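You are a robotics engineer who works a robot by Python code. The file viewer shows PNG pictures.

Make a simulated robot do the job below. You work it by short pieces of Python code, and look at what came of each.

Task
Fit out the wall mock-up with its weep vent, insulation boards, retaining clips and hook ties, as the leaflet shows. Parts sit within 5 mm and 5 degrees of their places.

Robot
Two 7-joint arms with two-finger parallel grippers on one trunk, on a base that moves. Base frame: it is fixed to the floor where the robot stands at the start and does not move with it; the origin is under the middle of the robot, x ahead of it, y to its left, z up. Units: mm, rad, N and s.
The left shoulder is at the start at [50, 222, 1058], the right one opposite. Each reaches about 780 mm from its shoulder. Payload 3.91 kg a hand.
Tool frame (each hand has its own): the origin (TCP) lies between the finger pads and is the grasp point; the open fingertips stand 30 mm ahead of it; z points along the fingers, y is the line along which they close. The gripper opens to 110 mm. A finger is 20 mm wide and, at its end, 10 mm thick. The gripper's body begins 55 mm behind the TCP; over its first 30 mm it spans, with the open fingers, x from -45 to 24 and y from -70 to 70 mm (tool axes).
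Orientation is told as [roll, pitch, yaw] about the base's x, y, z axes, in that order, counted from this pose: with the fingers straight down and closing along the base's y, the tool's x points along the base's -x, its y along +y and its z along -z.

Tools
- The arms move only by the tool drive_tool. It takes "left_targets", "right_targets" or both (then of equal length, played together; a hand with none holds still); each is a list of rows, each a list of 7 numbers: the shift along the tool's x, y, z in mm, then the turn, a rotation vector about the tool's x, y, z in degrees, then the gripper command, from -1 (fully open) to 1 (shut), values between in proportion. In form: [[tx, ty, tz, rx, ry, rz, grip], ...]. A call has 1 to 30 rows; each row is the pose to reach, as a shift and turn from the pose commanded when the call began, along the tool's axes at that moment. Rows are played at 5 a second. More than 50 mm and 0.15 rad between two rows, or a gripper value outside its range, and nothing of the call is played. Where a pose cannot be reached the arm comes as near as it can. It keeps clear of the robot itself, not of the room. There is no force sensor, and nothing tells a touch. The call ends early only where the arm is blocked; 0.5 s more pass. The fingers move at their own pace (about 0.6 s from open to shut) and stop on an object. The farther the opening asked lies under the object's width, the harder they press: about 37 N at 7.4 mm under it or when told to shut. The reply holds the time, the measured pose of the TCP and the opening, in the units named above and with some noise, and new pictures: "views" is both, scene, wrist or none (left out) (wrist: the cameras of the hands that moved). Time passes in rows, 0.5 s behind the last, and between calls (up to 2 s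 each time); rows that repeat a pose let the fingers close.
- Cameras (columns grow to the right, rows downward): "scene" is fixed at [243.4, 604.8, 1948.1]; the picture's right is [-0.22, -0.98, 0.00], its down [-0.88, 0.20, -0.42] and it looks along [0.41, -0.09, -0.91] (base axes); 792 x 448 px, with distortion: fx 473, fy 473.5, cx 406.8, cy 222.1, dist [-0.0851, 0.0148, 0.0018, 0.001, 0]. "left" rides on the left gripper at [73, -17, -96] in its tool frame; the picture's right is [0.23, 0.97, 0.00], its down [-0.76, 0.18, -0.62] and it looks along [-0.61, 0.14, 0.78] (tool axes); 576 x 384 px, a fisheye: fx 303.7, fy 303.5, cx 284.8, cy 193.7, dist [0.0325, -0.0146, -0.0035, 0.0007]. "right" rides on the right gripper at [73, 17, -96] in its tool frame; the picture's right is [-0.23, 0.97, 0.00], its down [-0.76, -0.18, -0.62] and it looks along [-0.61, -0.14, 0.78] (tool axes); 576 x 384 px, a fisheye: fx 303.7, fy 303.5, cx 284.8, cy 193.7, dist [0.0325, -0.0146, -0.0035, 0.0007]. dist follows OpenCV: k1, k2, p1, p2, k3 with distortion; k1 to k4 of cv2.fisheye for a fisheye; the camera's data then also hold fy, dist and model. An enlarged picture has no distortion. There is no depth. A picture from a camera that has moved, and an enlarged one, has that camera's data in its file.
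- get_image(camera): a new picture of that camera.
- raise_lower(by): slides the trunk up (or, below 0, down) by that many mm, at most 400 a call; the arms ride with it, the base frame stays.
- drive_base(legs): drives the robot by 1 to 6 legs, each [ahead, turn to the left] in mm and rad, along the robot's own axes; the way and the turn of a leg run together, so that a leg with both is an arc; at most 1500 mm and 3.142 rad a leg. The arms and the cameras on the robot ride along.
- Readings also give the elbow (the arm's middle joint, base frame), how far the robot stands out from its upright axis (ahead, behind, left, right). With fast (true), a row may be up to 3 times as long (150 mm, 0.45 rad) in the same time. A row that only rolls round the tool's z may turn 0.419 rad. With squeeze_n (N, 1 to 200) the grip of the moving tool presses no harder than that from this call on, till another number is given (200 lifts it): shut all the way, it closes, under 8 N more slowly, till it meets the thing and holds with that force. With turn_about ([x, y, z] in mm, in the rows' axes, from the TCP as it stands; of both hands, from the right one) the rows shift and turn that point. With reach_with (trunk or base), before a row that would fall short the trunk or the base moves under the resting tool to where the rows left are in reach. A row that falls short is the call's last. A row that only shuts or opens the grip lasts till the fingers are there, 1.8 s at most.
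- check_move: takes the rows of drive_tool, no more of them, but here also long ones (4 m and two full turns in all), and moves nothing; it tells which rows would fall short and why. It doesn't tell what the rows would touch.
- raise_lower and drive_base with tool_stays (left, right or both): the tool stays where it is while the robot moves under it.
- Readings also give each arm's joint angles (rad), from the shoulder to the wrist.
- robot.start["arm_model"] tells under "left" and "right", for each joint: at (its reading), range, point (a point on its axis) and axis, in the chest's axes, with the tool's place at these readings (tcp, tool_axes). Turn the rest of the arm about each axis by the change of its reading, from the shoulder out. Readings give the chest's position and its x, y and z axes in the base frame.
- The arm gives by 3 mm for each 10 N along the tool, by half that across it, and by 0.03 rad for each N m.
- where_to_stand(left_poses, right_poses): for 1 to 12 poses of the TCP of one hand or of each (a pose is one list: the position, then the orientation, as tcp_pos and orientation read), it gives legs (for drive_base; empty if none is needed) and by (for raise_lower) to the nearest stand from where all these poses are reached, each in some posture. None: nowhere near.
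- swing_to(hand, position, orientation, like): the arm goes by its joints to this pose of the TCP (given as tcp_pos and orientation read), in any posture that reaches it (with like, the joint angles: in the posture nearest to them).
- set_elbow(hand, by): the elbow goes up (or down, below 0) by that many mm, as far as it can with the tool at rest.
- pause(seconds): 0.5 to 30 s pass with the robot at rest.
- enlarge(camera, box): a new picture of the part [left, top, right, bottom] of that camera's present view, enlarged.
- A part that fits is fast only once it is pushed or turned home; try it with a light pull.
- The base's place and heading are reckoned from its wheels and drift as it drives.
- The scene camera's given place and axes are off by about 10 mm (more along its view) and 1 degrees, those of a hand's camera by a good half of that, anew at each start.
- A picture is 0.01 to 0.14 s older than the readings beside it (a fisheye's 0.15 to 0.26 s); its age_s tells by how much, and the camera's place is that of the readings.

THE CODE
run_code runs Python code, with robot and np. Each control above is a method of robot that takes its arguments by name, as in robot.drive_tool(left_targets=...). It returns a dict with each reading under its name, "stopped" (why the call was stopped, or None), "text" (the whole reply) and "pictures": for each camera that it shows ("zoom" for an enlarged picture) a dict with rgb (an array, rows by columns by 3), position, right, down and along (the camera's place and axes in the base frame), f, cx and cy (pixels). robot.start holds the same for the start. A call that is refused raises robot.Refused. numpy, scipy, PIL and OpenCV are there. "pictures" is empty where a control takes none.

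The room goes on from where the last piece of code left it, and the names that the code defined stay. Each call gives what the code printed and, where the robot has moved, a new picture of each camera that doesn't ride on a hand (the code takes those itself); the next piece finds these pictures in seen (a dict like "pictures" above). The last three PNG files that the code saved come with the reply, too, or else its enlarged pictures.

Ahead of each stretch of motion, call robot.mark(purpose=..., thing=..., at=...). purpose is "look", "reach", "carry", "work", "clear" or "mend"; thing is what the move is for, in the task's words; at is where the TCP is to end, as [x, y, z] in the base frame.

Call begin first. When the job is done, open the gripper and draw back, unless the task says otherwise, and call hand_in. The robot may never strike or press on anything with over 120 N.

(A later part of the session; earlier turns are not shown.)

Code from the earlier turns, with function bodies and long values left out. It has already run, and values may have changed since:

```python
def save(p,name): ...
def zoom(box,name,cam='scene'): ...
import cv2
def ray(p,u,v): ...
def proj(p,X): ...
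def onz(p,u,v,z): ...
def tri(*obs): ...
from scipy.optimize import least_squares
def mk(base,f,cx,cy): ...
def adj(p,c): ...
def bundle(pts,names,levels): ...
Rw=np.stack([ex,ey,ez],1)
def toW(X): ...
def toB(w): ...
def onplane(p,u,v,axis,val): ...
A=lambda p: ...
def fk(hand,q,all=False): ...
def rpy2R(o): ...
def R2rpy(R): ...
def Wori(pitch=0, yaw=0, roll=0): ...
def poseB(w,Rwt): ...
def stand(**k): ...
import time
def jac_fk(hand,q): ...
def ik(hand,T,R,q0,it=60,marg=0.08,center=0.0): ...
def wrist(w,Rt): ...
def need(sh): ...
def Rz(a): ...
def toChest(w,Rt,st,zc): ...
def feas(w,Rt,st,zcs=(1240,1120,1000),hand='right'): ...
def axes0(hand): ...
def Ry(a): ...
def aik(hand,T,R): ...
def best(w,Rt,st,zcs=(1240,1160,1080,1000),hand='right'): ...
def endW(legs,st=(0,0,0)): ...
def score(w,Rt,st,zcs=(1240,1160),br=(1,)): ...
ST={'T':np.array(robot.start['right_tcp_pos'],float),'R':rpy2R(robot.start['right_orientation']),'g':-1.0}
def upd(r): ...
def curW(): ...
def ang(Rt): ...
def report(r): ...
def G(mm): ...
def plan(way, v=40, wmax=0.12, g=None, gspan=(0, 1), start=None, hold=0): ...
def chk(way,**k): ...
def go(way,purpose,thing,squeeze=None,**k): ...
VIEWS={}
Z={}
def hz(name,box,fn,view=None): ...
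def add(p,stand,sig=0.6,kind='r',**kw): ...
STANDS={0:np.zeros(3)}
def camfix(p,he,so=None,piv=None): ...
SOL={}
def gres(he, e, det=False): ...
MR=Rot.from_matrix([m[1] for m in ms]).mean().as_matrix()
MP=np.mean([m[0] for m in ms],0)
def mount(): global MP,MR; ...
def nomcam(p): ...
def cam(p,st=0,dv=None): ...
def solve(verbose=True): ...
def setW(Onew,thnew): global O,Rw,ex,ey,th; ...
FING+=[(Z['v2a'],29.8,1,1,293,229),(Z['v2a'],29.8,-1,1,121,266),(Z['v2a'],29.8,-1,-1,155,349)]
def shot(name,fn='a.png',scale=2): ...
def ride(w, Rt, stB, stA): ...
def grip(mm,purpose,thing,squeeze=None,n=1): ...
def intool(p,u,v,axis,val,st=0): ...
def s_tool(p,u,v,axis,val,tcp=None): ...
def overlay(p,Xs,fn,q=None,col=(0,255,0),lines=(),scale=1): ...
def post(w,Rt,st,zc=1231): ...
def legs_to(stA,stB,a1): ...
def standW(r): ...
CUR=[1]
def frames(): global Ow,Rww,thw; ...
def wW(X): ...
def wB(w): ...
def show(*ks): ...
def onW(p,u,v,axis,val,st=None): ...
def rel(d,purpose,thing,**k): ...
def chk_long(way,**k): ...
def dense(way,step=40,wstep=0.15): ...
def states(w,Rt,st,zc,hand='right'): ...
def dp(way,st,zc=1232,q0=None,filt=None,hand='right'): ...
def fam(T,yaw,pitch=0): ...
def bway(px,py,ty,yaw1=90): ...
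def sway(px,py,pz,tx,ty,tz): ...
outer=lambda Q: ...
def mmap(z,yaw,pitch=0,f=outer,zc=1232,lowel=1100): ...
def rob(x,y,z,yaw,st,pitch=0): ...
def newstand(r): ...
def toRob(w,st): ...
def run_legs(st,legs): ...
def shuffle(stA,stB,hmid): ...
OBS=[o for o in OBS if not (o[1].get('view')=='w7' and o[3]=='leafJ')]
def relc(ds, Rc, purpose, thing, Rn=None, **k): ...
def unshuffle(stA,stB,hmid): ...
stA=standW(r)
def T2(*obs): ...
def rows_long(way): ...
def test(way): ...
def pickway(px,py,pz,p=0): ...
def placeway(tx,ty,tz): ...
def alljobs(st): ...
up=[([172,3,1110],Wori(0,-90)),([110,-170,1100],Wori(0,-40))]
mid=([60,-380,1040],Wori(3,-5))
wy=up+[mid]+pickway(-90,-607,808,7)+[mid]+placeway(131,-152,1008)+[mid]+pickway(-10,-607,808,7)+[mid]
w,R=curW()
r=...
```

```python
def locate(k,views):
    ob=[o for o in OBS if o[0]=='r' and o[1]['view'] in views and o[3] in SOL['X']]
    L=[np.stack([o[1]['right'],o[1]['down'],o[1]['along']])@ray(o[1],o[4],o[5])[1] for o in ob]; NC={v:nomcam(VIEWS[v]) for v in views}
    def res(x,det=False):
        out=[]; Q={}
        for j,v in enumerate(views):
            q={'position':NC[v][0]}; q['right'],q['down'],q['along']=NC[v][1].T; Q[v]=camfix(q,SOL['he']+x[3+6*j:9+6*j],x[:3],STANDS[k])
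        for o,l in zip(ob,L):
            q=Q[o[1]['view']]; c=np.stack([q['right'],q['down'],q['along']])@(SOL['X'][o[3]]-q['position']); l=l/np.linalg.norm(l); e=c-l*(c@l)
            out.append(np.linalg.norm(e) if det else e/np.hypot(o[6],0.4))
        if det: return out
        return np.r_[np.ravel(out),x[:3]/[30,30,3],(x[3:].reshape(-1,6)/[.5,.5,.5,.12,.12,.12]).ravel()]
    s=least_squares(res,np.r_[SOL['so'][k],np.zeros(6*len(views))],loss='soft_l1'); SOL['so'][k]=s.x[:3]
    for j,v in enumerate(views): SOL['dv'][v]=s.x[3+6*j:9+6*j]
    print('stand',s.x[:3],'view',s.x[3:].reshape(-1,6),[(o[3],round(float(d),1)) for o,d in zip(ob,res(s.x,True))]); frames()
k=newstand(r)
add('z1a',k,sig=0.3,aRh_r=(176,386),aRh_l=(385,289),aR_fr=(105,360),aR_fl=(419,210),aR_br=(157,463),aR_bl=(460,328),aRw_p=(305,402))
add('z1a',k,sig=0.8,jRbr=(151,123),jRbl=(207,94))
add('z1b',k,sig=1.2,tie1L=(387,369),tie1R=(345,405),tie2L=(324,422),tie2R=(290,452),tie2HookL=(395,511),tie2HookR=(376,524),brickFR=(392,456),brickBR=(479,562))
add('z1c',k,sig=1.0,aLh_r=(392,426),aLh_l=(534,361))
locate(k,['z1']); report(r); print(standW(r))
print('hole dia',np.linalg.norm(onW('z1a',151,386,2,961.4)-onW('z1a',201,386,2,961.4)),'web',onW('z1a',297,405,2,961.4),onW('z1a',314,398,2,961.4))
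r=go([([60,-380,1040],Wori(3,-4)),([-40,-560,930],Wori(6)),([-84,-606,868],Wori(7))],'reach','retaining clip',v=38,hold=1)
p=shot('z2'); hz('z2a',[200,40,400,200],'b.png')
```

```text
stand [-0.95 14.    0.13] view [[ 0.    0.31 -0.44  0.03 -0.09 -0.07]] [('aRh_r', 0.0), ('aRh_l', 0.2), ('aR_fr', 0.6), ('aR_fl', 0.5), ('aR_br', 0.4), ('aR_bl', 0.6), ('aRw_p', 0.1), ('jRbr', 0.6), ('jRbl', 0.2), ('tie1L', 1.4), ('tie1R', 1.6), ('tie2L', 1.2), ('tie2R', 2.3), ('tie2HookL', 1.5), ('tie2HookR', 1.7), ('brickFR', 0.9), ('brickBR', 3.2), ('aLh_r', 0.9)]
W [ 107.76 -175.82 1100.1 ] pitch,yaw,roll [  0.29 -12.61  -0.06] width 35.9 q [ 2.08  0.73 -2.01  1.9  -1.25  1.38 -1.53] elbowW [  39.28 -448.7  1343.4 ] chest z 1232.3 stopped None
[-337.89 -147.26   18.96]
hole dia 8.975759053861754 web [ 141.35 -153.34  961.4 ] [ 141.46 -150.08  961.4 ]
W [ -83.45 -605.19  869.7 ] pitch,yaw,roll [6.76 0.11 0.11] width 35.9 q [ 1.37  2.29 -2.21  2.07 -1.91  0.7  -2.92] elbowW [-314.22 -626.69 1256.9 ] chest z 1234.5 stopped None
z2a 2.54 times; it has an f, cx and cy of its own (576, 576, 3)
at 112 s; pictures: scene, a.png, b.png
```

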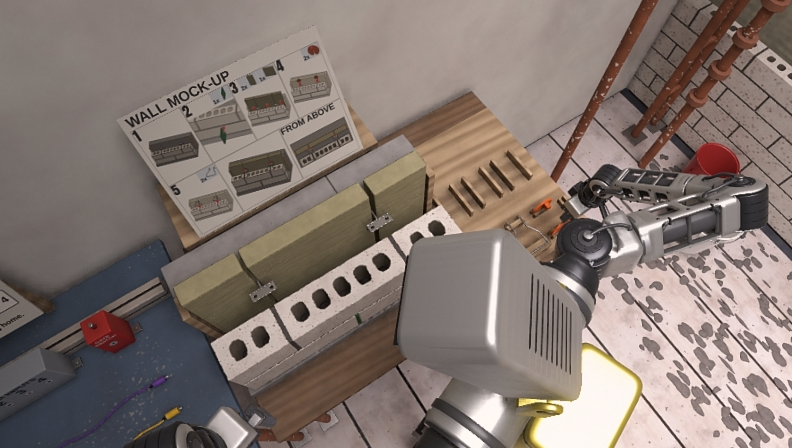

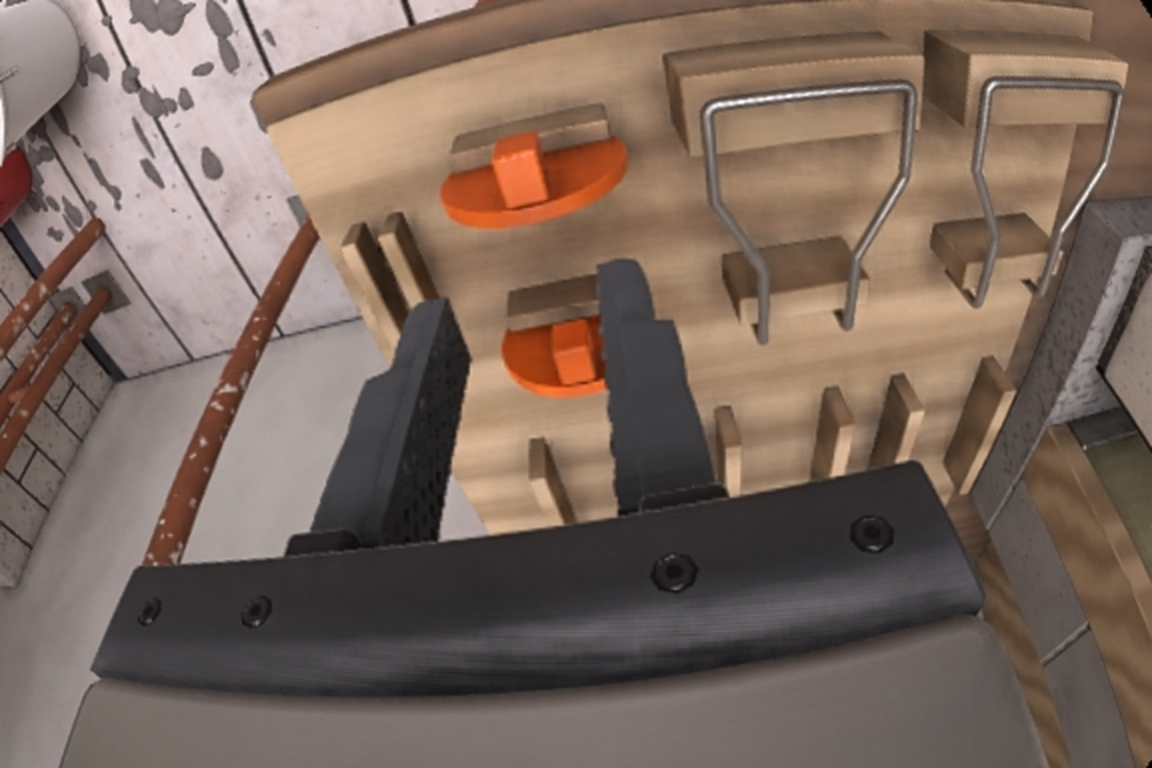

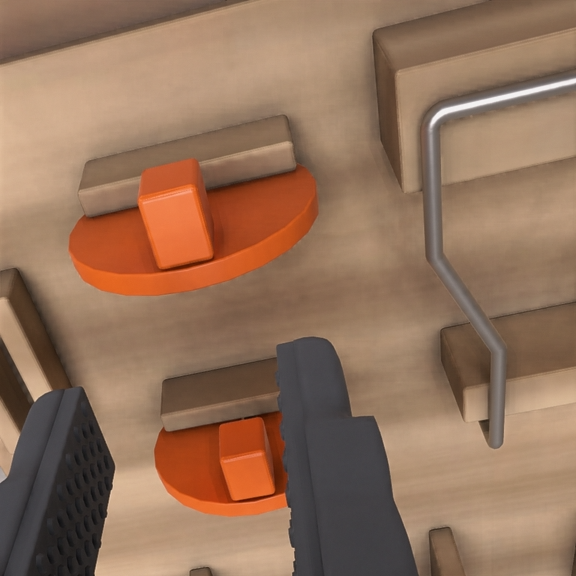

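```python
hz('z2b',[215,40,320,125],'a.png'); hz('z2c',[325,10,475,185],'b.png'); hz('z2d',[455,10,576,170],'c.png'); hz('z2e',[240,135,320,205],None)
```

```text
z2b 4.98 times; it has an f, cx and cy of its own (576, 576, 3)
z2c 2.45 times; it has an f, cx and cy of its own (576, 576, 3)
z2d 1.69 times; it has an f, cx and cy of its own (576, 576, 3)
z2e 7.08 times; it has an f, cx and cy of its own (576, 576, 3)
at 112 s; pictures: a.png, b.png, c.png
```

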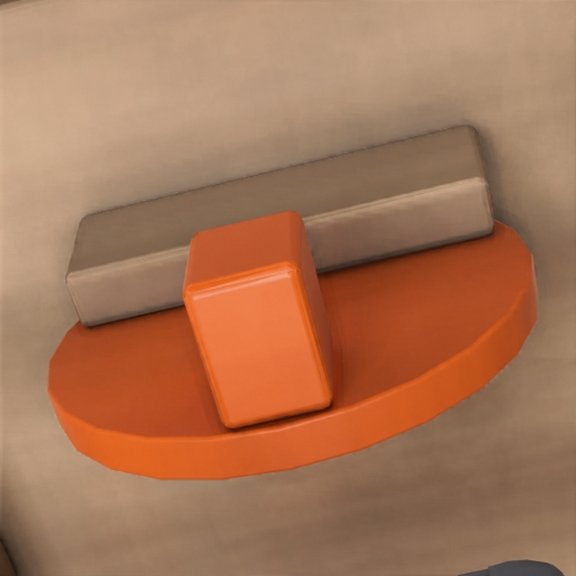

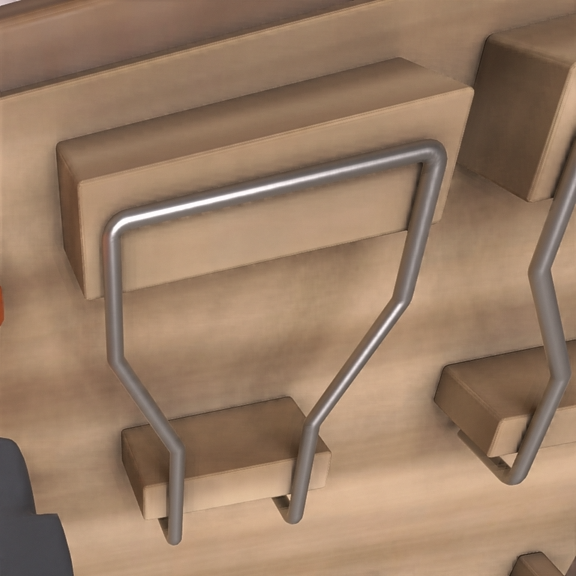

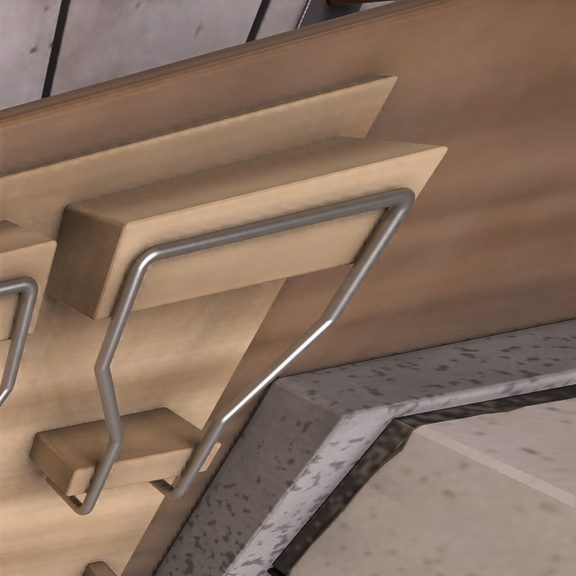

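```python
add('z2b',k,sig=0.3,t1a=(190,237),t1b=(301,210),t1c=(184,289),t1d=(299,262),t1e=(225,429),t1f=(334,405),cl1a=(66,275),cl1b=(485,177),cl1c=(80,216),cl1d=(473,125))
add('v1i',0,sig=0.4,t1e=(274,381),t1f=(344,366)); add('v2b',0,sig=0.4,t1e=(195,249))
add('z2c',k,sig=0.5,tie2R=(114,224),tie2L=(436,150),tie2HookR=(175,537),tie2HookL=(294,516))
add('z2d',k,sig=0.6,tie1R=(147,258),tie1L=(406,197),tie1HookR=(83,508),tie1HookL=(175,492),trayFL=(397,77))
add('z2a',k,sig=0.5,c2tab=(243,452))
OBS=[o for o in OBS if not (o[1].get('view')=='x3')]
t0=time.time(); solve(); frames(); print(time.time()-t0); report(r)
show('t1a','t1b','t1c','t1d','t1e','t1f','c1tab','c2tab','cl1a','cl1b','tie2R','tie2L','tie2HookR','tie2HookL','tie1R','tie1L','tie1HookR','tie1HookL','aRh_r','aRh_l','aRw_p','aR_br','trayFL')
print('bends',[onW('z2c',u,v,2,766.6) for u,v in [(115,360),(403,300),(177,450),(312,425)]])
print('block',[onW('z2c',u,v,2,764.3) for u,v in [(80,181),(473,88),(87,298),(444,220),(144,488),(330,452),(146,518)]])
print('wire',np.linalg.norm(onW('z2c',106,300,2,766.6)-onW('z2c',122,300,2,766.6)))
```

```text
cost 108.4 n 263 scene [-11.13  -3.56  16.44   0.14   0.41  -0.39] left [-6.28  1.61  2.8  -0.27 -0.26  0.16] hand [ 8.56 -2.93 -5.18 -0.26  0.43  0.23] sd [0.22 0.4  0.63 0.07 0.07 0.06] stands {1: array([ 0.26, -1.62,  0.93]), 2: array([-0.58,  4.89,  0.71]), 3: array([-4.1 ,  5.43,  1.34]), 4: array([-4.46,  5.75,  1.04]), 5: array([-0.17, 10.73,  0.59])}
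worst [('r', 'r0', 'brickBR', 2.0), ('s', None, 'battenL_FL', 1.9), ('r', 'v1', 'c2tab', 1.8), ('r', 'r0', 'trayFR', 1.5), ('r', 'v1', 'tie2R', 1.5), ('r', 'v1', 'tie1L', 2.1), ('s', None, 'b3FL', 2.3), ('r', 'v6', 'brickFR', 1.7), ('r', 'v6', 'jRl', 2.0), ('r', 'v6', 'jRr', 1.7), ('r', 'w2', 'b1BR', 1.5), ('r', 'w2', 'tie1L', 2.6), ('r', 'w2', 'tie2L', 1.7), ('r', 'w6', 'tie2L', 1.5), ('r', 'x1', 'tie1L', 2.3), ('r', 'x1', 'tie1HookL', 1.6), ('r', 'x1', 'b3FL', 1.8), ('r', 'z1', 'tie1R', 1.6), ('r', 'z1', 'tie2L', 1.7), ('r', 'z1', 'tie2R', 2.2), ('r', 'z1', 'brickBR', 2.7)]
6.984170436859131
W [ -81.02 -606.51  869.7 ] pitch,yaw,roll [6.76 0.41 0.11] width 35.9 q [ 1.37  2.29 -2.21  2.07 -1.91  0.7  -2.92] elbowW [-311.67 -629.21 1256.9 ] chest z 1234.5 stopped None
t1a [ -98.04 -614.68  771.28] [0.86 0.61 0.74]
t1b [ -98.19 -600.89  771.85] [0.82 0.63 0.71]
t1c [ -98.94 -614.33  787.9 ] [0.83 0.6  0.66]
t1d [ -98.53 -601.2   787.52] [0.81 0.63 0.66]
t1e [ -81.6  -614.53  788.72] [0.85 0.61 0.66]
t1f [ -81.48 -601.05  788.69] [0.91 0.65 0.84]
c1tab [ -95.85 -607.72  786.75] [1.17 0.76 1.06]
c2tab [ -17.72 -607.91  786.88] [1.25 0.75 1.09]
cl1a [ -87.15 -638.17  746.05] [1.   0.59 0.92]
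cl1b [ -87.   -578.19  745.96] [0.84 0.69 0.85]
tie2R [ -92.94 -544.84  765.43] [0.83 0.7  0.79]
tie2L [ -93.08 -471.28  766.59] [0.82 0.76 0.73]
tie2HookR [  16.08 -527.88  765.56] [0.91 0.78 0.81]
tie2HookL [  15.71 -488.24  765.83] [0.91 0.8  0.79]
tie1R [ -92.98 -434.7   766.2 ] [0.84 0.75 0.72]
tie1L [ -92.84 -361.98  766.72] [0.92 0.88 0.73]
tie1HookR [  16.55 -418.64  765.07] [0.92 0.79 0.78]
tie1HookL [  16.42 -378.84  765.26] [0.96 0.82 0.78]
aRh_r [ 128.67 -171.65  961.18] [1.26 0.88 0.7 ]
aRh_l [ 128.7  -131.9   961.14] [1.34 0.91 0.72]
aRw_p [ 141.61 -151.88  961.16] [1.31 0.9  0.71]
aR_br [ 140.49 -181.26  961.15] [1.25 0.88 0.7 ]
trayFL [-115.75 -343.93  726.09] [0.95 1.09 0.99]
bends [array([ -56.82, -546.18,  766.6 ]), array([ -56.43, -469.95,  766.6 ]), array([ -21.74, -528.43,  766.6 ]), array([ -21.22, -488.23,  766.6 ])]
block [array([-104.2, -552.2,  764.3]), array([-103.51, -464.54,  764.3 ]), array([ -75.27, -552.38,  764.3 ]), array([ -74.7 , -463.24,  764.3 ]), array([  -7.29, -538.12,  764.3 ]), array([  -7.54, -479.93,  764.3 ]), array([   5.87, -537.59,  764.3 ])]
wire 4.252898166947933
at 112 s; pictures: none, as the robot has not moved
```

```python
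r=go([([-94,-607.8,832],Wori(3.5)),([-93.6,-607.8,807],Wori(3))],'reach','retaining clip',v=16,g=G(28),hold=1)
p=shot('z3'); hz('z3a',[190,70,370,230],'b.png')
```

```text
W [ -94.69 -608.54  806.5 ] pitch,yaw,roll [ 3.32 -0.05 -0.34] width 27.9 q [ 1.2   1.98 -2.37  1.92 -2.04  0.41 -2.62] elbowW [-224.38 -645.19 1254.3 ] chest z 1231.8 stopped None
z3a 2.95 times; it has an f, cx and cy of its own (576, 576, 3)
at 114 s; pictures: scene, a.png, b.png
```

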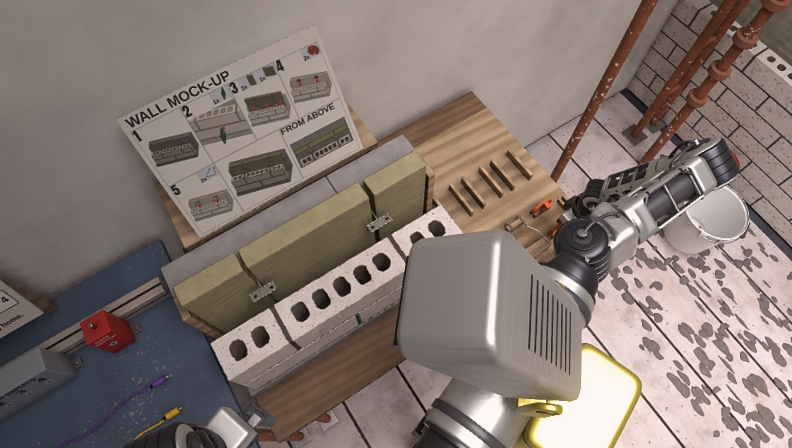

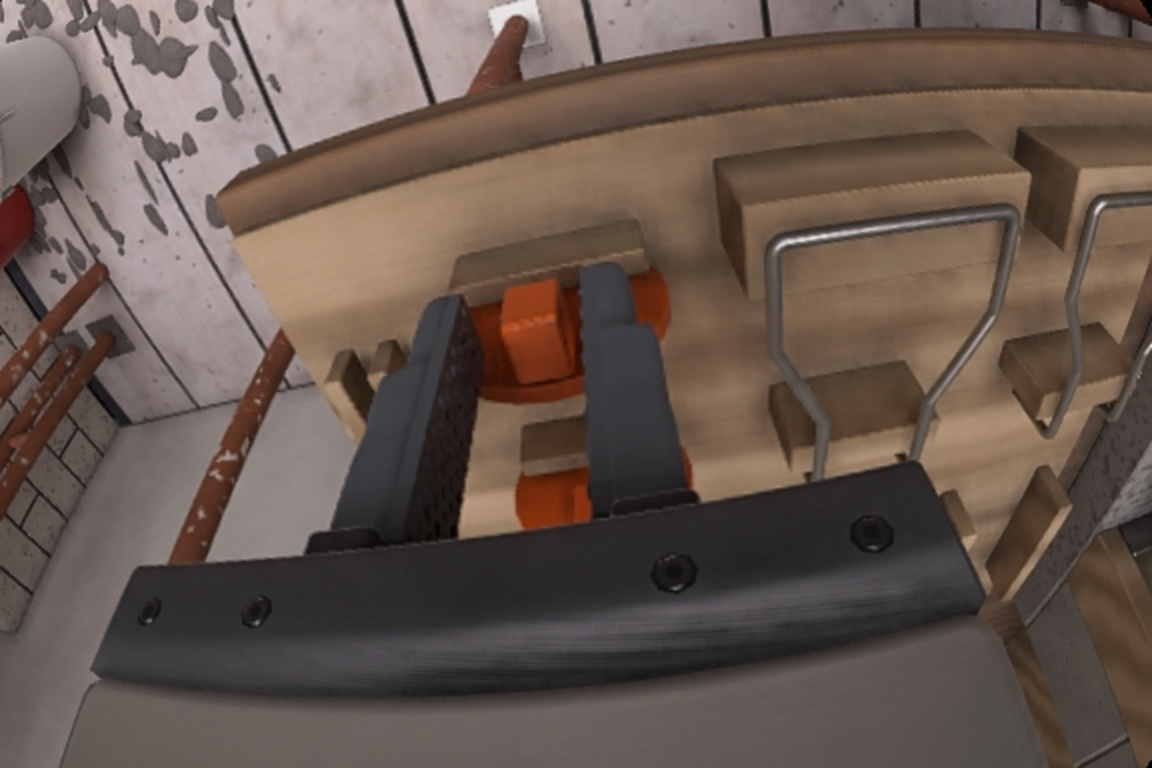

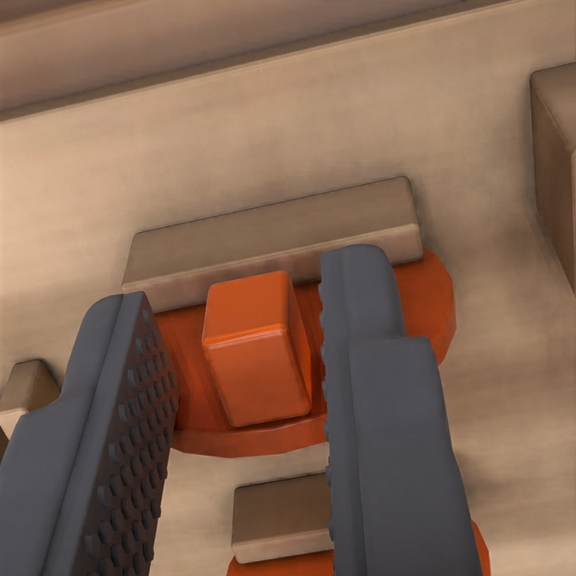

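```python
add('z3a',k,sig=0.3,t1a=(209,285),t1b=(289,270),t1c=(201,344),t1d=(289,327),t1e=(229,428),t1f=(313,412),cl1a=(122,289),cl1b=(419,224),cl1c=(134,235),cl1d=(409,176))
FING+=[(Z['z3a'],27.9,1,1,320,254),(Z['z3a'],27.9,-1,1,143,292)]
solve(False); frames(); report(r)
def tool_of(view,X_):
    p=VIEWS[view]; q=cam(p,CUR[0]); c=np.stack([q['right'],q['down'],q['along']])@(X_-q['position'])
    return MP+MR@(SOL['he'][:3]+cv2.Rodrigues(np.radians(SOL['he'][3:]))[0]@c)
for n in ('t1a','t1b','t1c','t1d','t1e','t1f'): print(n,wW(SOL['X'][n]),tool_of('z3',SOL['X'][n]))
```

```text
W [ -94.39 -608.68  806.5 ] pitch,yaw,roll [ 3.32 -0.01 -0.34] width 27.9 q [ 1.2   1.98 -2.37  1.92 -2.04  0.41 -2.62] elbowW [-224.06 -645.41 1254.3 ] chest z 1231.8 stopped None
t1a [ -98.2  -614.54  771.23] [ 5.46 -5.33 34.95]
t1b [ -98.29 -600.73  771.83] [ 5.52  8.48 34.27]
t1c [ -98.92 -614.3   788.04] [ 5.2  -5.17 18.13]
t1d [ -98.36 -600.93  787.5 ] [ 4.68  8.19 18.63]
t1e [ -81.73 -614.55  788.88] [-12.01  -5.43  18.28]
t1f [ -81.45 -600.86  788.61] [-12.26   8.26  18.49]
at 114 s; pictures: none, as the robot has not moved
```

```python
robot.mark(purpose='reach',thing='retaining clip',at=[float(x) for x in ST['T']])
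r=robot.drive_tool(right_targets=[[0,1.4,0,0,0,0,G(18)],[0,1.4,0,0,0,0,1]]); ST['g']=1.0; upd(r); report(r)
p=shot('z4',None); hz('z4a',[190,70,370,230],'b.png')
w,R=curW()
way=[(w+[-1,0,40],R),([-35,-560,960],Wori(3)),([55,-390,1072],Wori(1)),([110,-200,1072],Wori(0)),([125,-152,1053],Wori(0))]
rows=chk(way,v=34,hold=1)
if 'every row' in robot.check_move(right_targets=rows)['text']:
    r=go(way,'carry','retaining clip',v=34,hold=1); p=shot('z5'); hz('z5a',[190,70,370,230],'c.png')
```

```text
W [ -94.7  -606.55  808.  ] pitch,yaw,roll [ 3.32 -0.01 -0.23] width 12.6 q [ 1.18  1.97 -2.36  1.93 -2.06  0.41 -2.59] elbowW [-222.66 -642.08 1257.8 ] chest z 1232.2 stopped None
z4a 2.95 times; it has an f, cx and cy of its own (576, 576, 3)
22 rows: every row is in reach
W [ 128.68 -154.96 1051.5 ] pitch,yaw,roll [-0.11 -0.24 -0.11] width 12.6 q [ 1.35  0.68 -1.27  1.79 -1.7   1.77 -1.72] elbowW [  64.98 -428.51 1188.3 ] chest z 1235.9 stopped None
z5a 2.95 times; it has an f, cx and cy of its own (576, 576, 3)
at 119 s; pictures: scene, b.png, a.png, c.png
```

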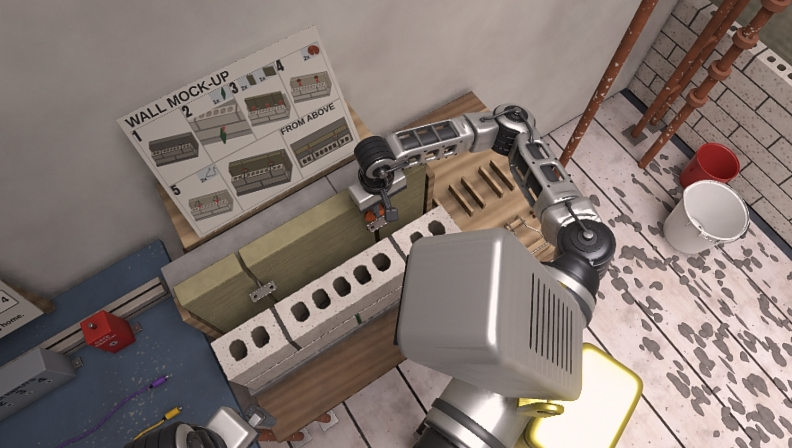

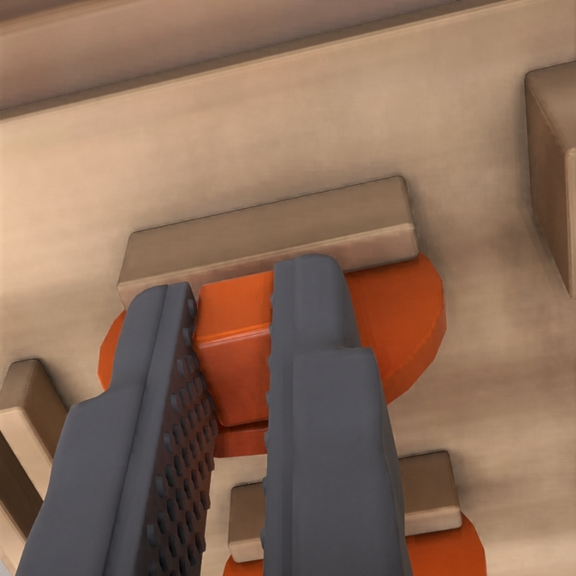

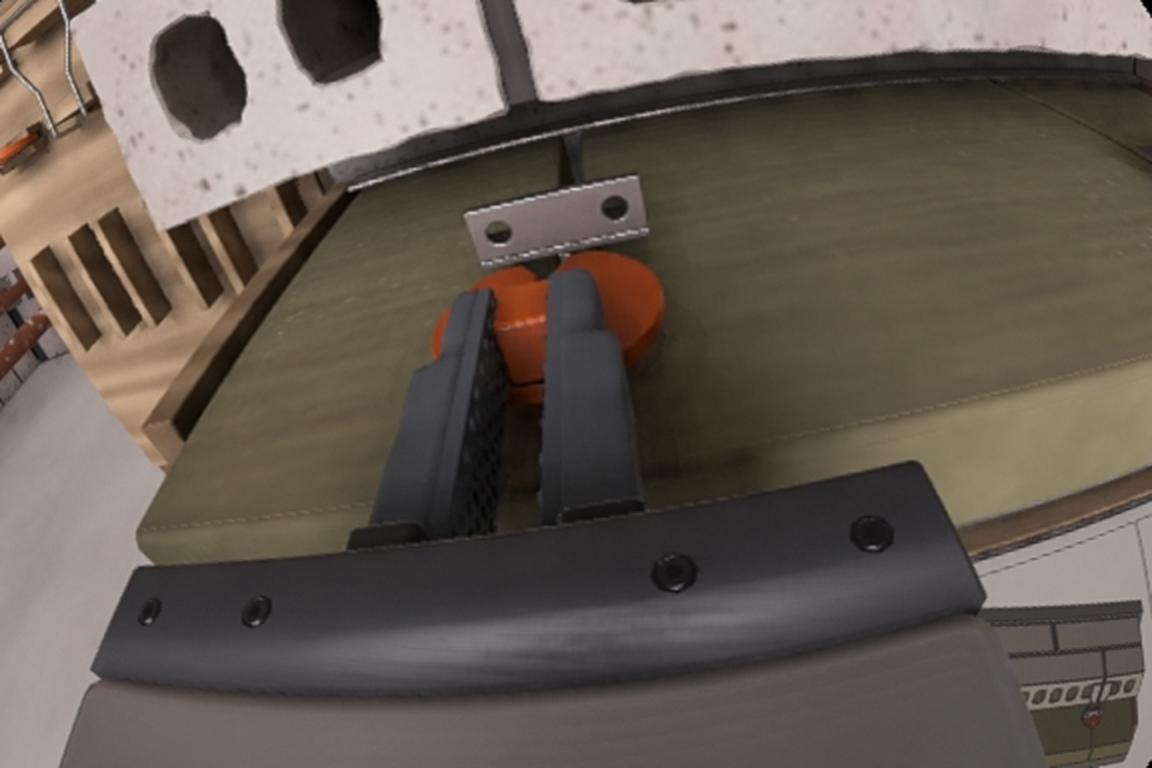

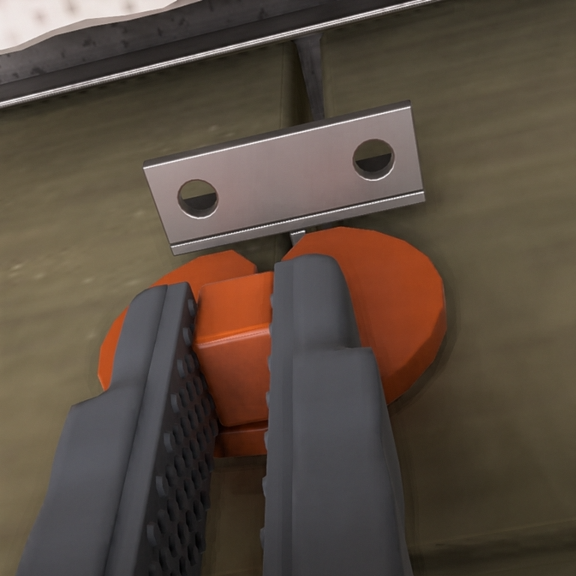

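```python
add('z5a',k,sig=0.25,aRh_r=(197,198),aRh_l=(373,159),aR_fr=(143,167),aR_fl=(411,105),aR_br=(174,255),aR_bl=(425,201),aRw_p=(298,232))
add(VIEWS['z5'],k,sig=1.0,jRbr=(510/2-.25,108/2-.25),jRbl=(538/2-.25,99/2-.25),brickBR=(162/2-.25,229/2-.25),brickFR=(71/2-.25,22/2-.25))
locate(k,['z5']); report(r)
for n in ('aRh_r','aRh_l','aR_br','aR_bl','aRw_p','aRw_w'): print(n,tool_of('z5',SOL['X'][n]))
print('mouth',[intool(Z['z5a'],u,v,0,-12.5) for u,v in [(232,251),(256,266),(308,232),(284,256)]])
pts_=np.array([intool(Z['z5a'],u,v,0,-12.5) for u,v in [(232,251),(190,262),(160,278),(120,316),(99,360),(310,232),(345,226),(385,233),(420,255),(440,280)]])
A_=np.c_[2*pts_[:,1:],np.ones(len(pts_))]; c=np.linalg.lstsq(A_,(pts_[:,1:]**2).sum(1),rcond=None)[0]; print('disc centre',c[:2],'r',np.sqrt(c[2]+c[0]**2+c[1]**2))
print('tab',[intool(Z['z5a'],u,v,2,z) for u,v,z in [(195,345,18.4),(270,327,18.4),(222,428,18.4),(203,286,34.7),(272,272,34.7)]])
print('board top edge',[onW(VIEWS['z5'],u/2-.25,v/2-.25,2,1053) for u,v in [(145,527),(365,503),(720,443),(1100,368)]])
```

```text
stand [0.43 5.32 1.  ] view [[ 0.    0.06 -0.07  0.   -0.02 -0.01]] [('aRh_r', 0.3), ('aRh_l', 0.2), ('aR_fr', 0.2), ('aR_fl', 0.2), ('aR_br', 0.3), ('aR_bl', 0.2), ('aRw_p', 0.1), ('jRbr', 0.3), ('jRbl', 1.0), ('brickBR', 1.1), ('brickFR', 0.7)]
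W [ 127.   -156.74 1051.5 ] pitch,yaw,roll [-0.11  0.16 -0.11] width 12.6 q [ 1.35  0.68 -1.27  1.79 -1.7   1.77 -1.72] elbowW [  65.19 -430.73 1188.3 ] chest z 1235.9 stopped None
aRh_r [ -1.87 -14.49  90.33]
aRh_l [-1.99 25.24 90.28]
aR_br [-13.66 -24.13  90.36]
aR_bl [-13.74  34.9   90.12]
aRw_p [-14.84   5.24  90.29]
aRw_w [-73.5    5.03  89.95]
mouth [array([-12.5 ,  -9.46,  83.28]), array([-12.5 ,  -3.59,  73.85]), array([-12.5 ,   7.97,  84.53]), array([-12.5 ,   2.57,  75.67])]
disc centre [-0.93 52.59] r 34.159589912463694
tab [array([ 5.01, -6.71, 18.4 ]), array([ 5.5 ,  5.38, 18.4 ]), array([-11.74,  -7.28,  18.4 ]), array([ 6.06, -6.46, 34.7 ]), array([ 5.95,  5.47, 34.7 ])]
board top edge [array([ 151.15, -290.09, 1053.  ]), array([ 151.51, -206.41, 1053.  ]), array([ 150.08, -118.12, 1053.  ]), array([ 152.14,   -9.63, 1053.  ])]
at 119 s; pictures: none, as the robot has not moved
```

```python
w,R=curW(); Rc=Wori(0,0.3,0)
r=relc([[3.1,6.0,0]],Rc,'carry','retaining clip',v=6)
w,R=curW()
r=relc([[0,0,-20]],Rc,'carry','retaining clip',v=7,hold=1)
p=shot('z6'); hz('z6a',[190,70,370,230],'b.png'); sb=zoom([350,190,410,245],'c.png')
```

```text
W [ 129.94 -148.87 1051.  ] pitch,yaw,roll [-0.11  0.16 -0.11] width 12.6 q [ 1.35  0.66 -1.27  1.77 -1.71  1.77 -1.73] elbowW [  68.14 -421.91 1187.  ] chest z 1235.9 stopped None
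W [ 128.41 -149.93 1040.4 ] pitch,yaw,roll [0.29 0.27 0.06] width 12.6 q [ 1.33  0.66 -1.28  1.77 -1.73  1.74 -1.73] elbowW [  66.3  -427.83 1181.1 ] chest z 1235.9 stopped None
z6a 2.95 times; it has an f, cx and cy of its own (576, 576, 3)
c.png 8.12 times; it has an f, cx and cy of its own 3842.0 613.9 261.1
at 121 s; pictures: scene, a.png, b.png, c.png
```

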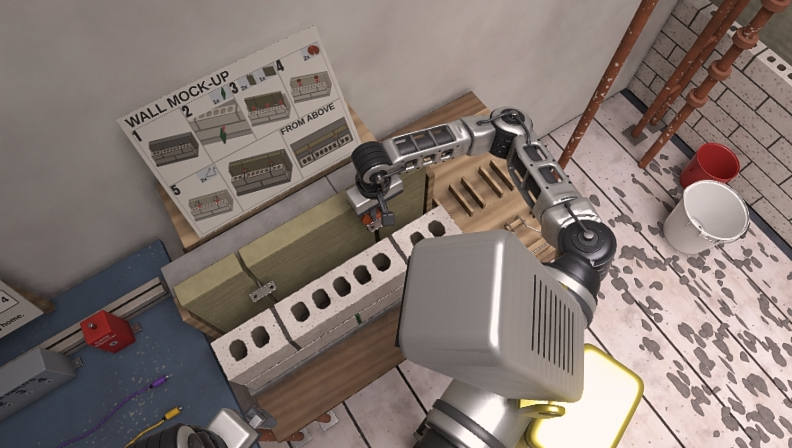

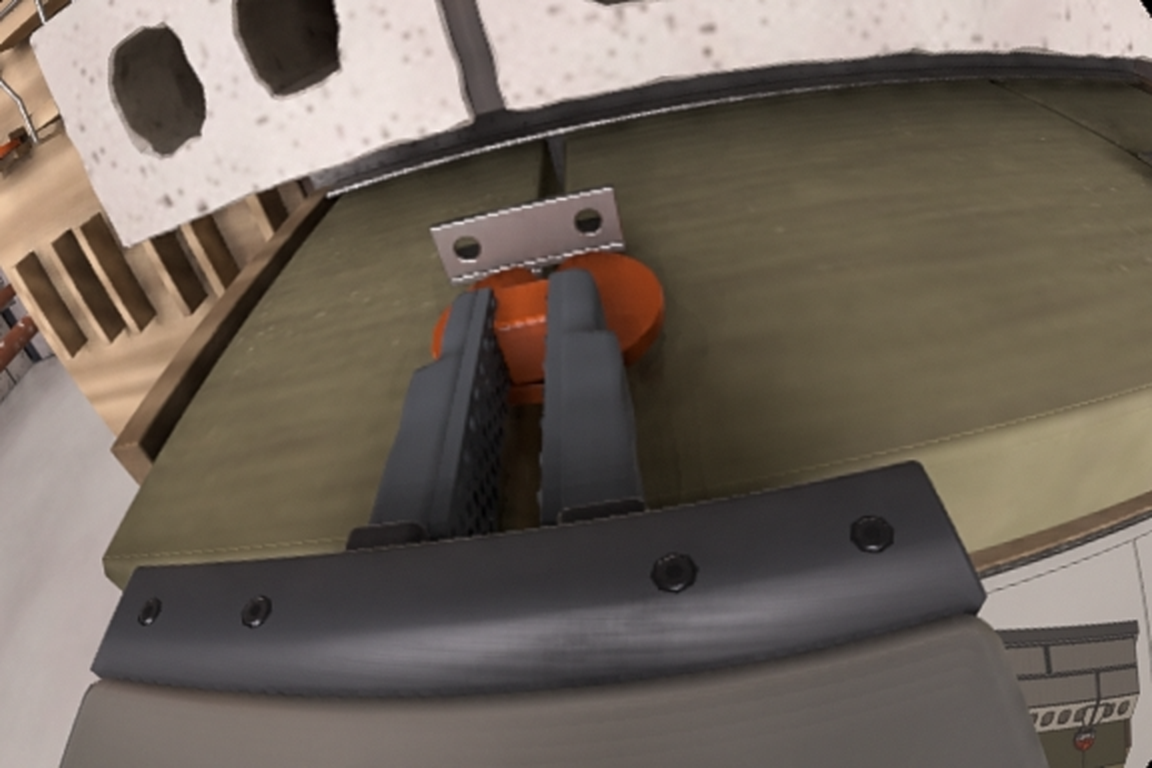

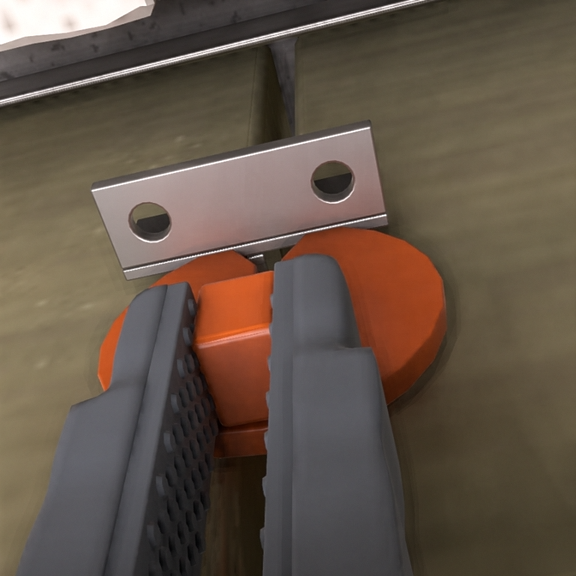

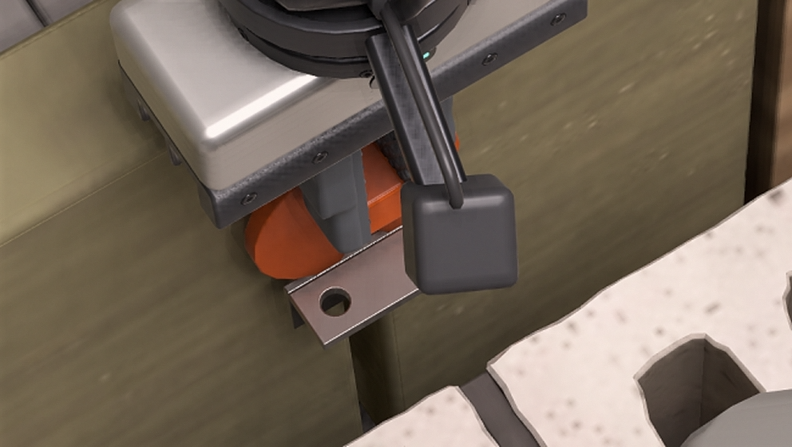

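```python
def pnp(view,obs):
    # pose of known landmarks in the tool frame from one picture (all six freedoms, weak prior on tilt)
    p=VIEWS[view]; q0=cam(p,CUR[0]); L=[np.stack([Z[z]['right'],Z[z]['down'],Z[z]['along']])@ray(Z[z],u,v)[1] if isinstance(z,str) else np.stack([z['right'],z['down'],z['along']])@ray(z,u,v)[1] for z,n,u,v in obs]
    Rh=MR@cv2.Rodrigues(np.radians(SOL['he'][3:]))[0]; Ph=MP+MR@SOL['he'][:3]
    T0,R0_=p['tcp']; w0=toW(T0); Rw0=Rw.T@R0_; Xw=[wW(SOL['X'][n]) if isinstance(n,str) else np.array(n) for z,n,u,v in obs]
    def res(x):
        Rt=cv2.Rodrigues(np.radians(x[3:]))[0]@Rw0; out=[]
        for l,X_ in zip(L,Xw):
            c=Rh.T@(Rt.T@(X_-w0-x[:3])-Ph); l=l/np.linalg.norm(l); out+=list((c-l*(c@l))/0.3)
        return np.r_[out,x[:3]/[10,10,0.8],x[3:]/[0.15,0.15,1]]
    s=least_squares(res,np.zeros(6)); Rt=cv2.Rodrigues(np.radians(s.x[3:]))[0]@Rw0
    print('TCP by picture',w0+s.x[:3],ang(Rt),'minus reading',s.x,'cost',round(s.cost,1)); return w0+s.x[:3],Rt
wt,Rt=pnp('z6',[('z6a','aRh_r',150,221),('z6a','aRh_l',333,181),('z6a','aR_fr',91,190),('z6a','aR_fl',371,125),('z6a','aR_br',128,280),('z6a','aR_bl',389,225),('z6a','aRw_p',256,257)])
for u,v in [(232,251),(308,232)]: x=intool(Z['z6a'],u,v,2,80.3); print(x,wt+Rt@x)
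print(wt+Rt@[-12.3,-0.7,18.4], 'plate back',wW(SOL['X']['aR_br'])[0],wW(SOL['X']['aR_bl'])[0],wW(SOL['X']['aRw_p']))
```

```text
TCP by picture [ 128.27 -148.3  1039.93] [0.27 0.04 0.06] minus reading [-0.14  1.63 -0.47  0.    0.01 -0.23] cost 2.9
[-11.36  -8.71  80.3 ] [ 140.02 -156.93  959.67]
[-10.79   8.57  80.3 ] [ 139.43 -139.65  959.69]
[ 140.65 -148.98 1021.59] plate back 140.45124856455223 140.39342800067334 [ 141.56 -151.85  961.15]
at 121 s; pictures: none, as the robot has not moved
```

```python
Rc2=Wori(0.9,0.3,0)
r=relc([[0,0,11],[1.6,-3.0,14]],Rc,'mend','retaining clip',Rn=Rc2,v=6,hold=1); Rc=Rc2
p=shot('z7',None); hz('z7a',[190,70,370,230],'b.png')
```

```text
W [ 131.03 -152.75 1045.6 ] pitch,yaw,roll [ 0.69  0.21 -0.23] width 12.6 q [ 1.34  0.67 -1.28  1.78 -1.73  1.75 -1.73] elbowW [  67.01 -429.46 1185.9 ] chest z 1236.5 stopped None
z7a 2.95 times; it has an f, cx and cy of its own (576, 576, 3)
at 122 s; pictures: scene, b.png
```

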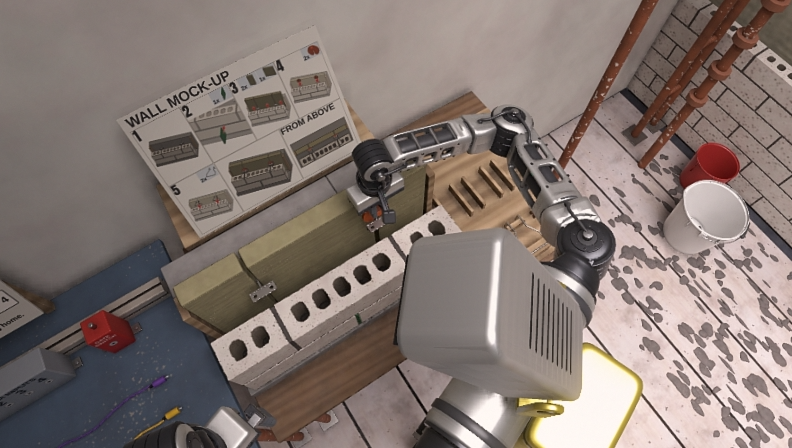

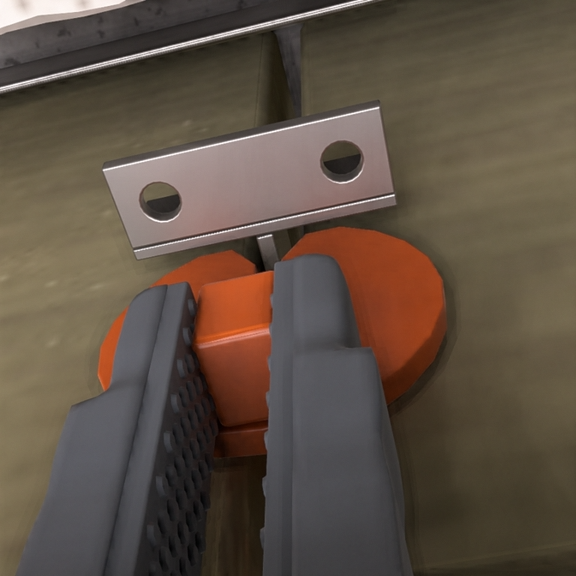

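```python
wt,Rt=pnp('z7',[('z7a','aRh_r',160,202),('z7a','aRh_l',342,162),('z7a','aR_fr',103,169),('z7a','aR_fl',380,105),('z7a','aR_br',138,260),('z7a','aR_bl',397,205),('z7a','aRw_p',264,236)])
tips=np.array([wt+Rt@intool(Z['z7a'],u,v,2,79.3) for u,v in [(232,251),(308,232)]]); print(tips,tips.mean(0))
dy=float(np.clip(-151.85-tips.mean(0)[1],-1.5,1.5)); dx=float(np.clip(143.0-tips.mean(0)[0],-1,1.5)); print(dx,dy)
r=relc([[dx,dy,-3],[dx,dy,-24]],Rc,'carry','retaining clip',v=6,hold=1)
p=shot('z8',None); hz('z8a',[190,70,370,230],'b.png')
```

```text
TCP by picture [ 129.47 -150.26 1044.81] [ 0.67  0.11 -0.22] minus reading [-1.56  2.48 -0.79  0.01  0.01 -0.1 ] cost 2.9
[[ 140.3  -159.04  965.66]
 [ 139.67 -141.88  965.59]] [ 139.99 -150.46  965.63]
1.5 -1.386836564109018
W [ 132.92 -153.09 1021.8 ] pitch,yaw,roll [0.69 0.27 0.  ] width 12.6 q [ 1.3   0.67 -1.3   1.77 -1.77  1.7  -1.74] elbowW [  65.55 -432.44 1174.9 ] chest z 1236.5 stopped None
z8a 2.95 times; it has an f, cx and cy of its own (576, 576, 3)
at 124 s; pictures: scene, b.png
```

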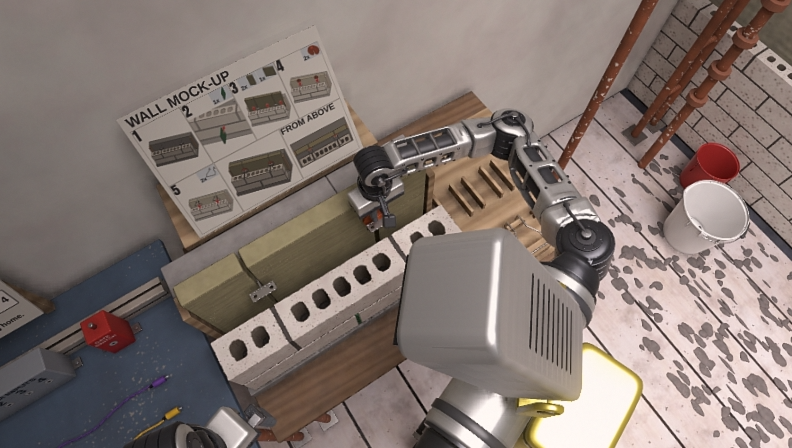

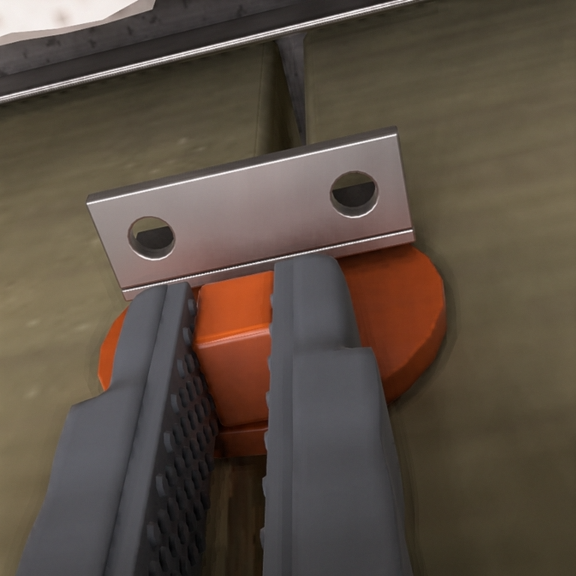

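```python
r=relc([[0,0,-18.5]],Rc,'work','retaining clip',v=5,hold=1)
p=shot('z9'); hz('z9a',[190,70,370,230],'b.png'); sb=zoom([350,190,410,245],'c.png')
```

```text
W [ 134.19 -153.1  1005.3 ] pitch,yaw,roll [0.86 0.33 0.11] width 12.6 q [ 1.27  0.67 -1.32  1.77 -1.8   1.67 -1.75] elbowW [  62.88 -435.86 1170.  ] chest z 1236.6 stopped None
z9a 2.95 times; it has an f, cx and cy of its own (576, 576, 3)
c.png 8.12 times; it has an f, cx and cy of its own 3842.0 613.9 261.1
at 125 s; pictures: scene, a.png, b.png, c.png
```

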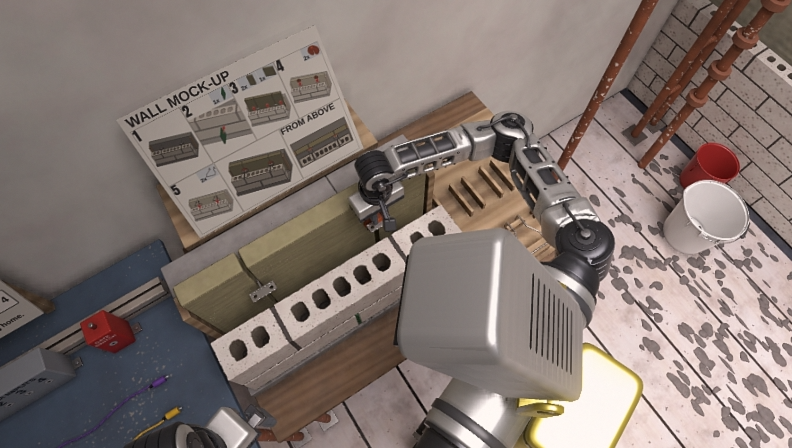

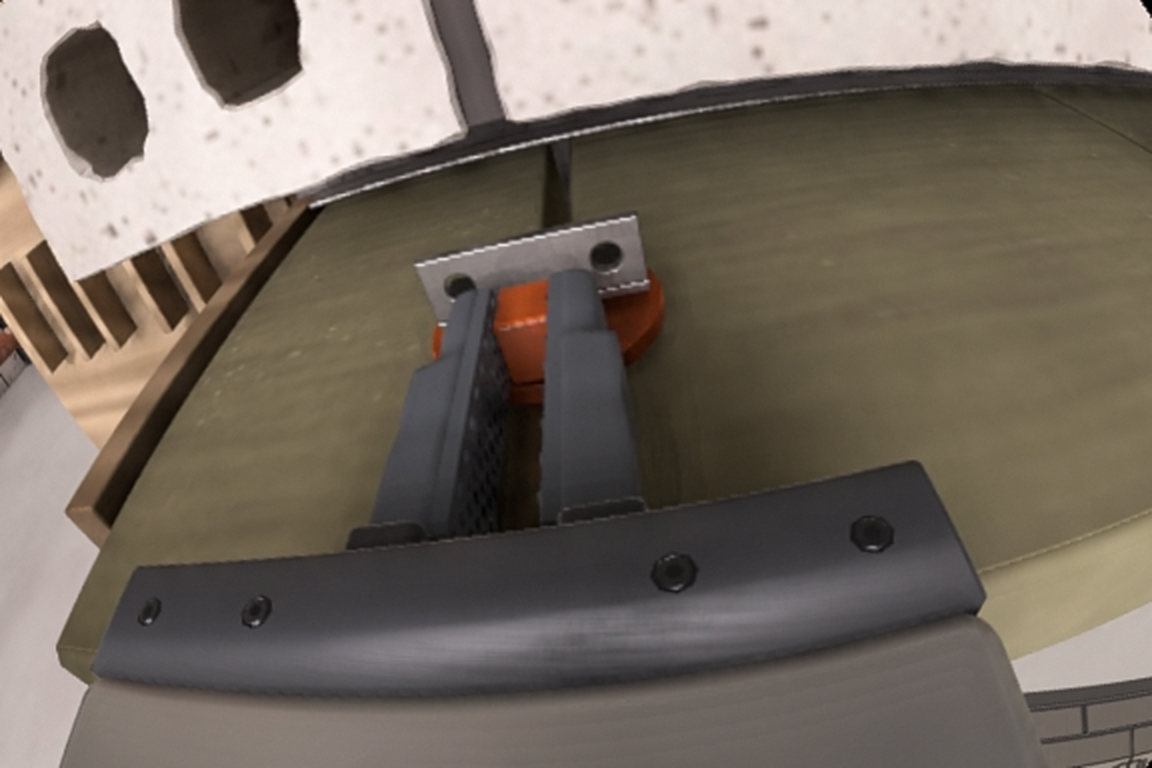

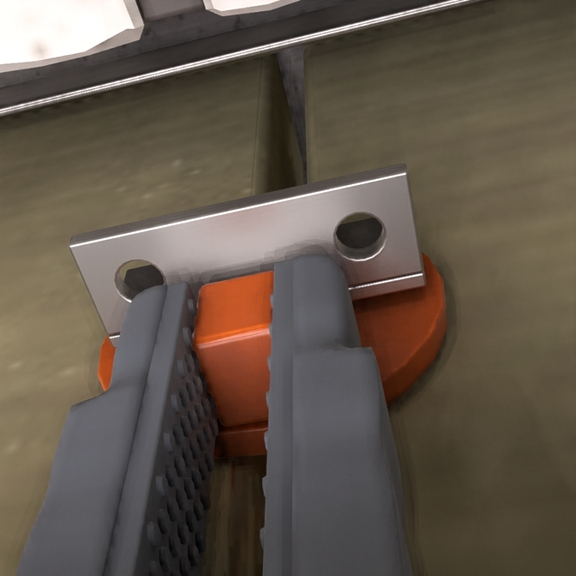

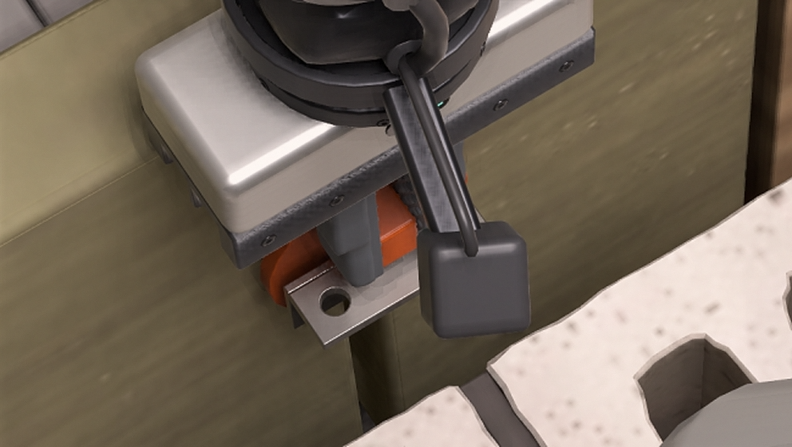

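```python
r=relc([[0,0,-5.5]],Rc,'work','retaining clip',v=3,hold=1); z_press=curW()[0][2]
p=shot('z10',None); hz('z10a',[190,70,370,230],'a.png')
r=relc([[0,0,7.5+3]],Rc,'work','retaining clip',v=4,hold=1); print(z_press,curW()[0][2])
p=shot('z11',None); hz('z11a',[190,70,370,230],'b.png')
```

```text
W [ 133.88 -152.78 1005.1 ] pitch,yaw,roll [ 1.43  0.1  -0.17] width 12.6 q [ 1.27  0.67 -1.32  1.77 -1.81  1.67 -1.74] elbowW [  62.58 -429.4  1169.2 ] chest z 1236.8 stopped None
z10a 2.95 times; it has an f, cx and cy of its own (576, 576, 3)
W [ 133.31 -152.9  1007.2 ] pitch,yaw,roll [ 0.63  0.27 -0.  ] width 12.6 q [ 1.28  0.67 -1.32  1.77 -1.79  1.68 -1.75] elbowW [  63.2  -430.67 1168.7 ] chest z 1235.9 stopped None
1005.1 1007.2
z11a 2.95 times; it has an f, cx and cy of its own (576, 576, 3)
at 128 s; pictures: scene, a.png, b.png
```

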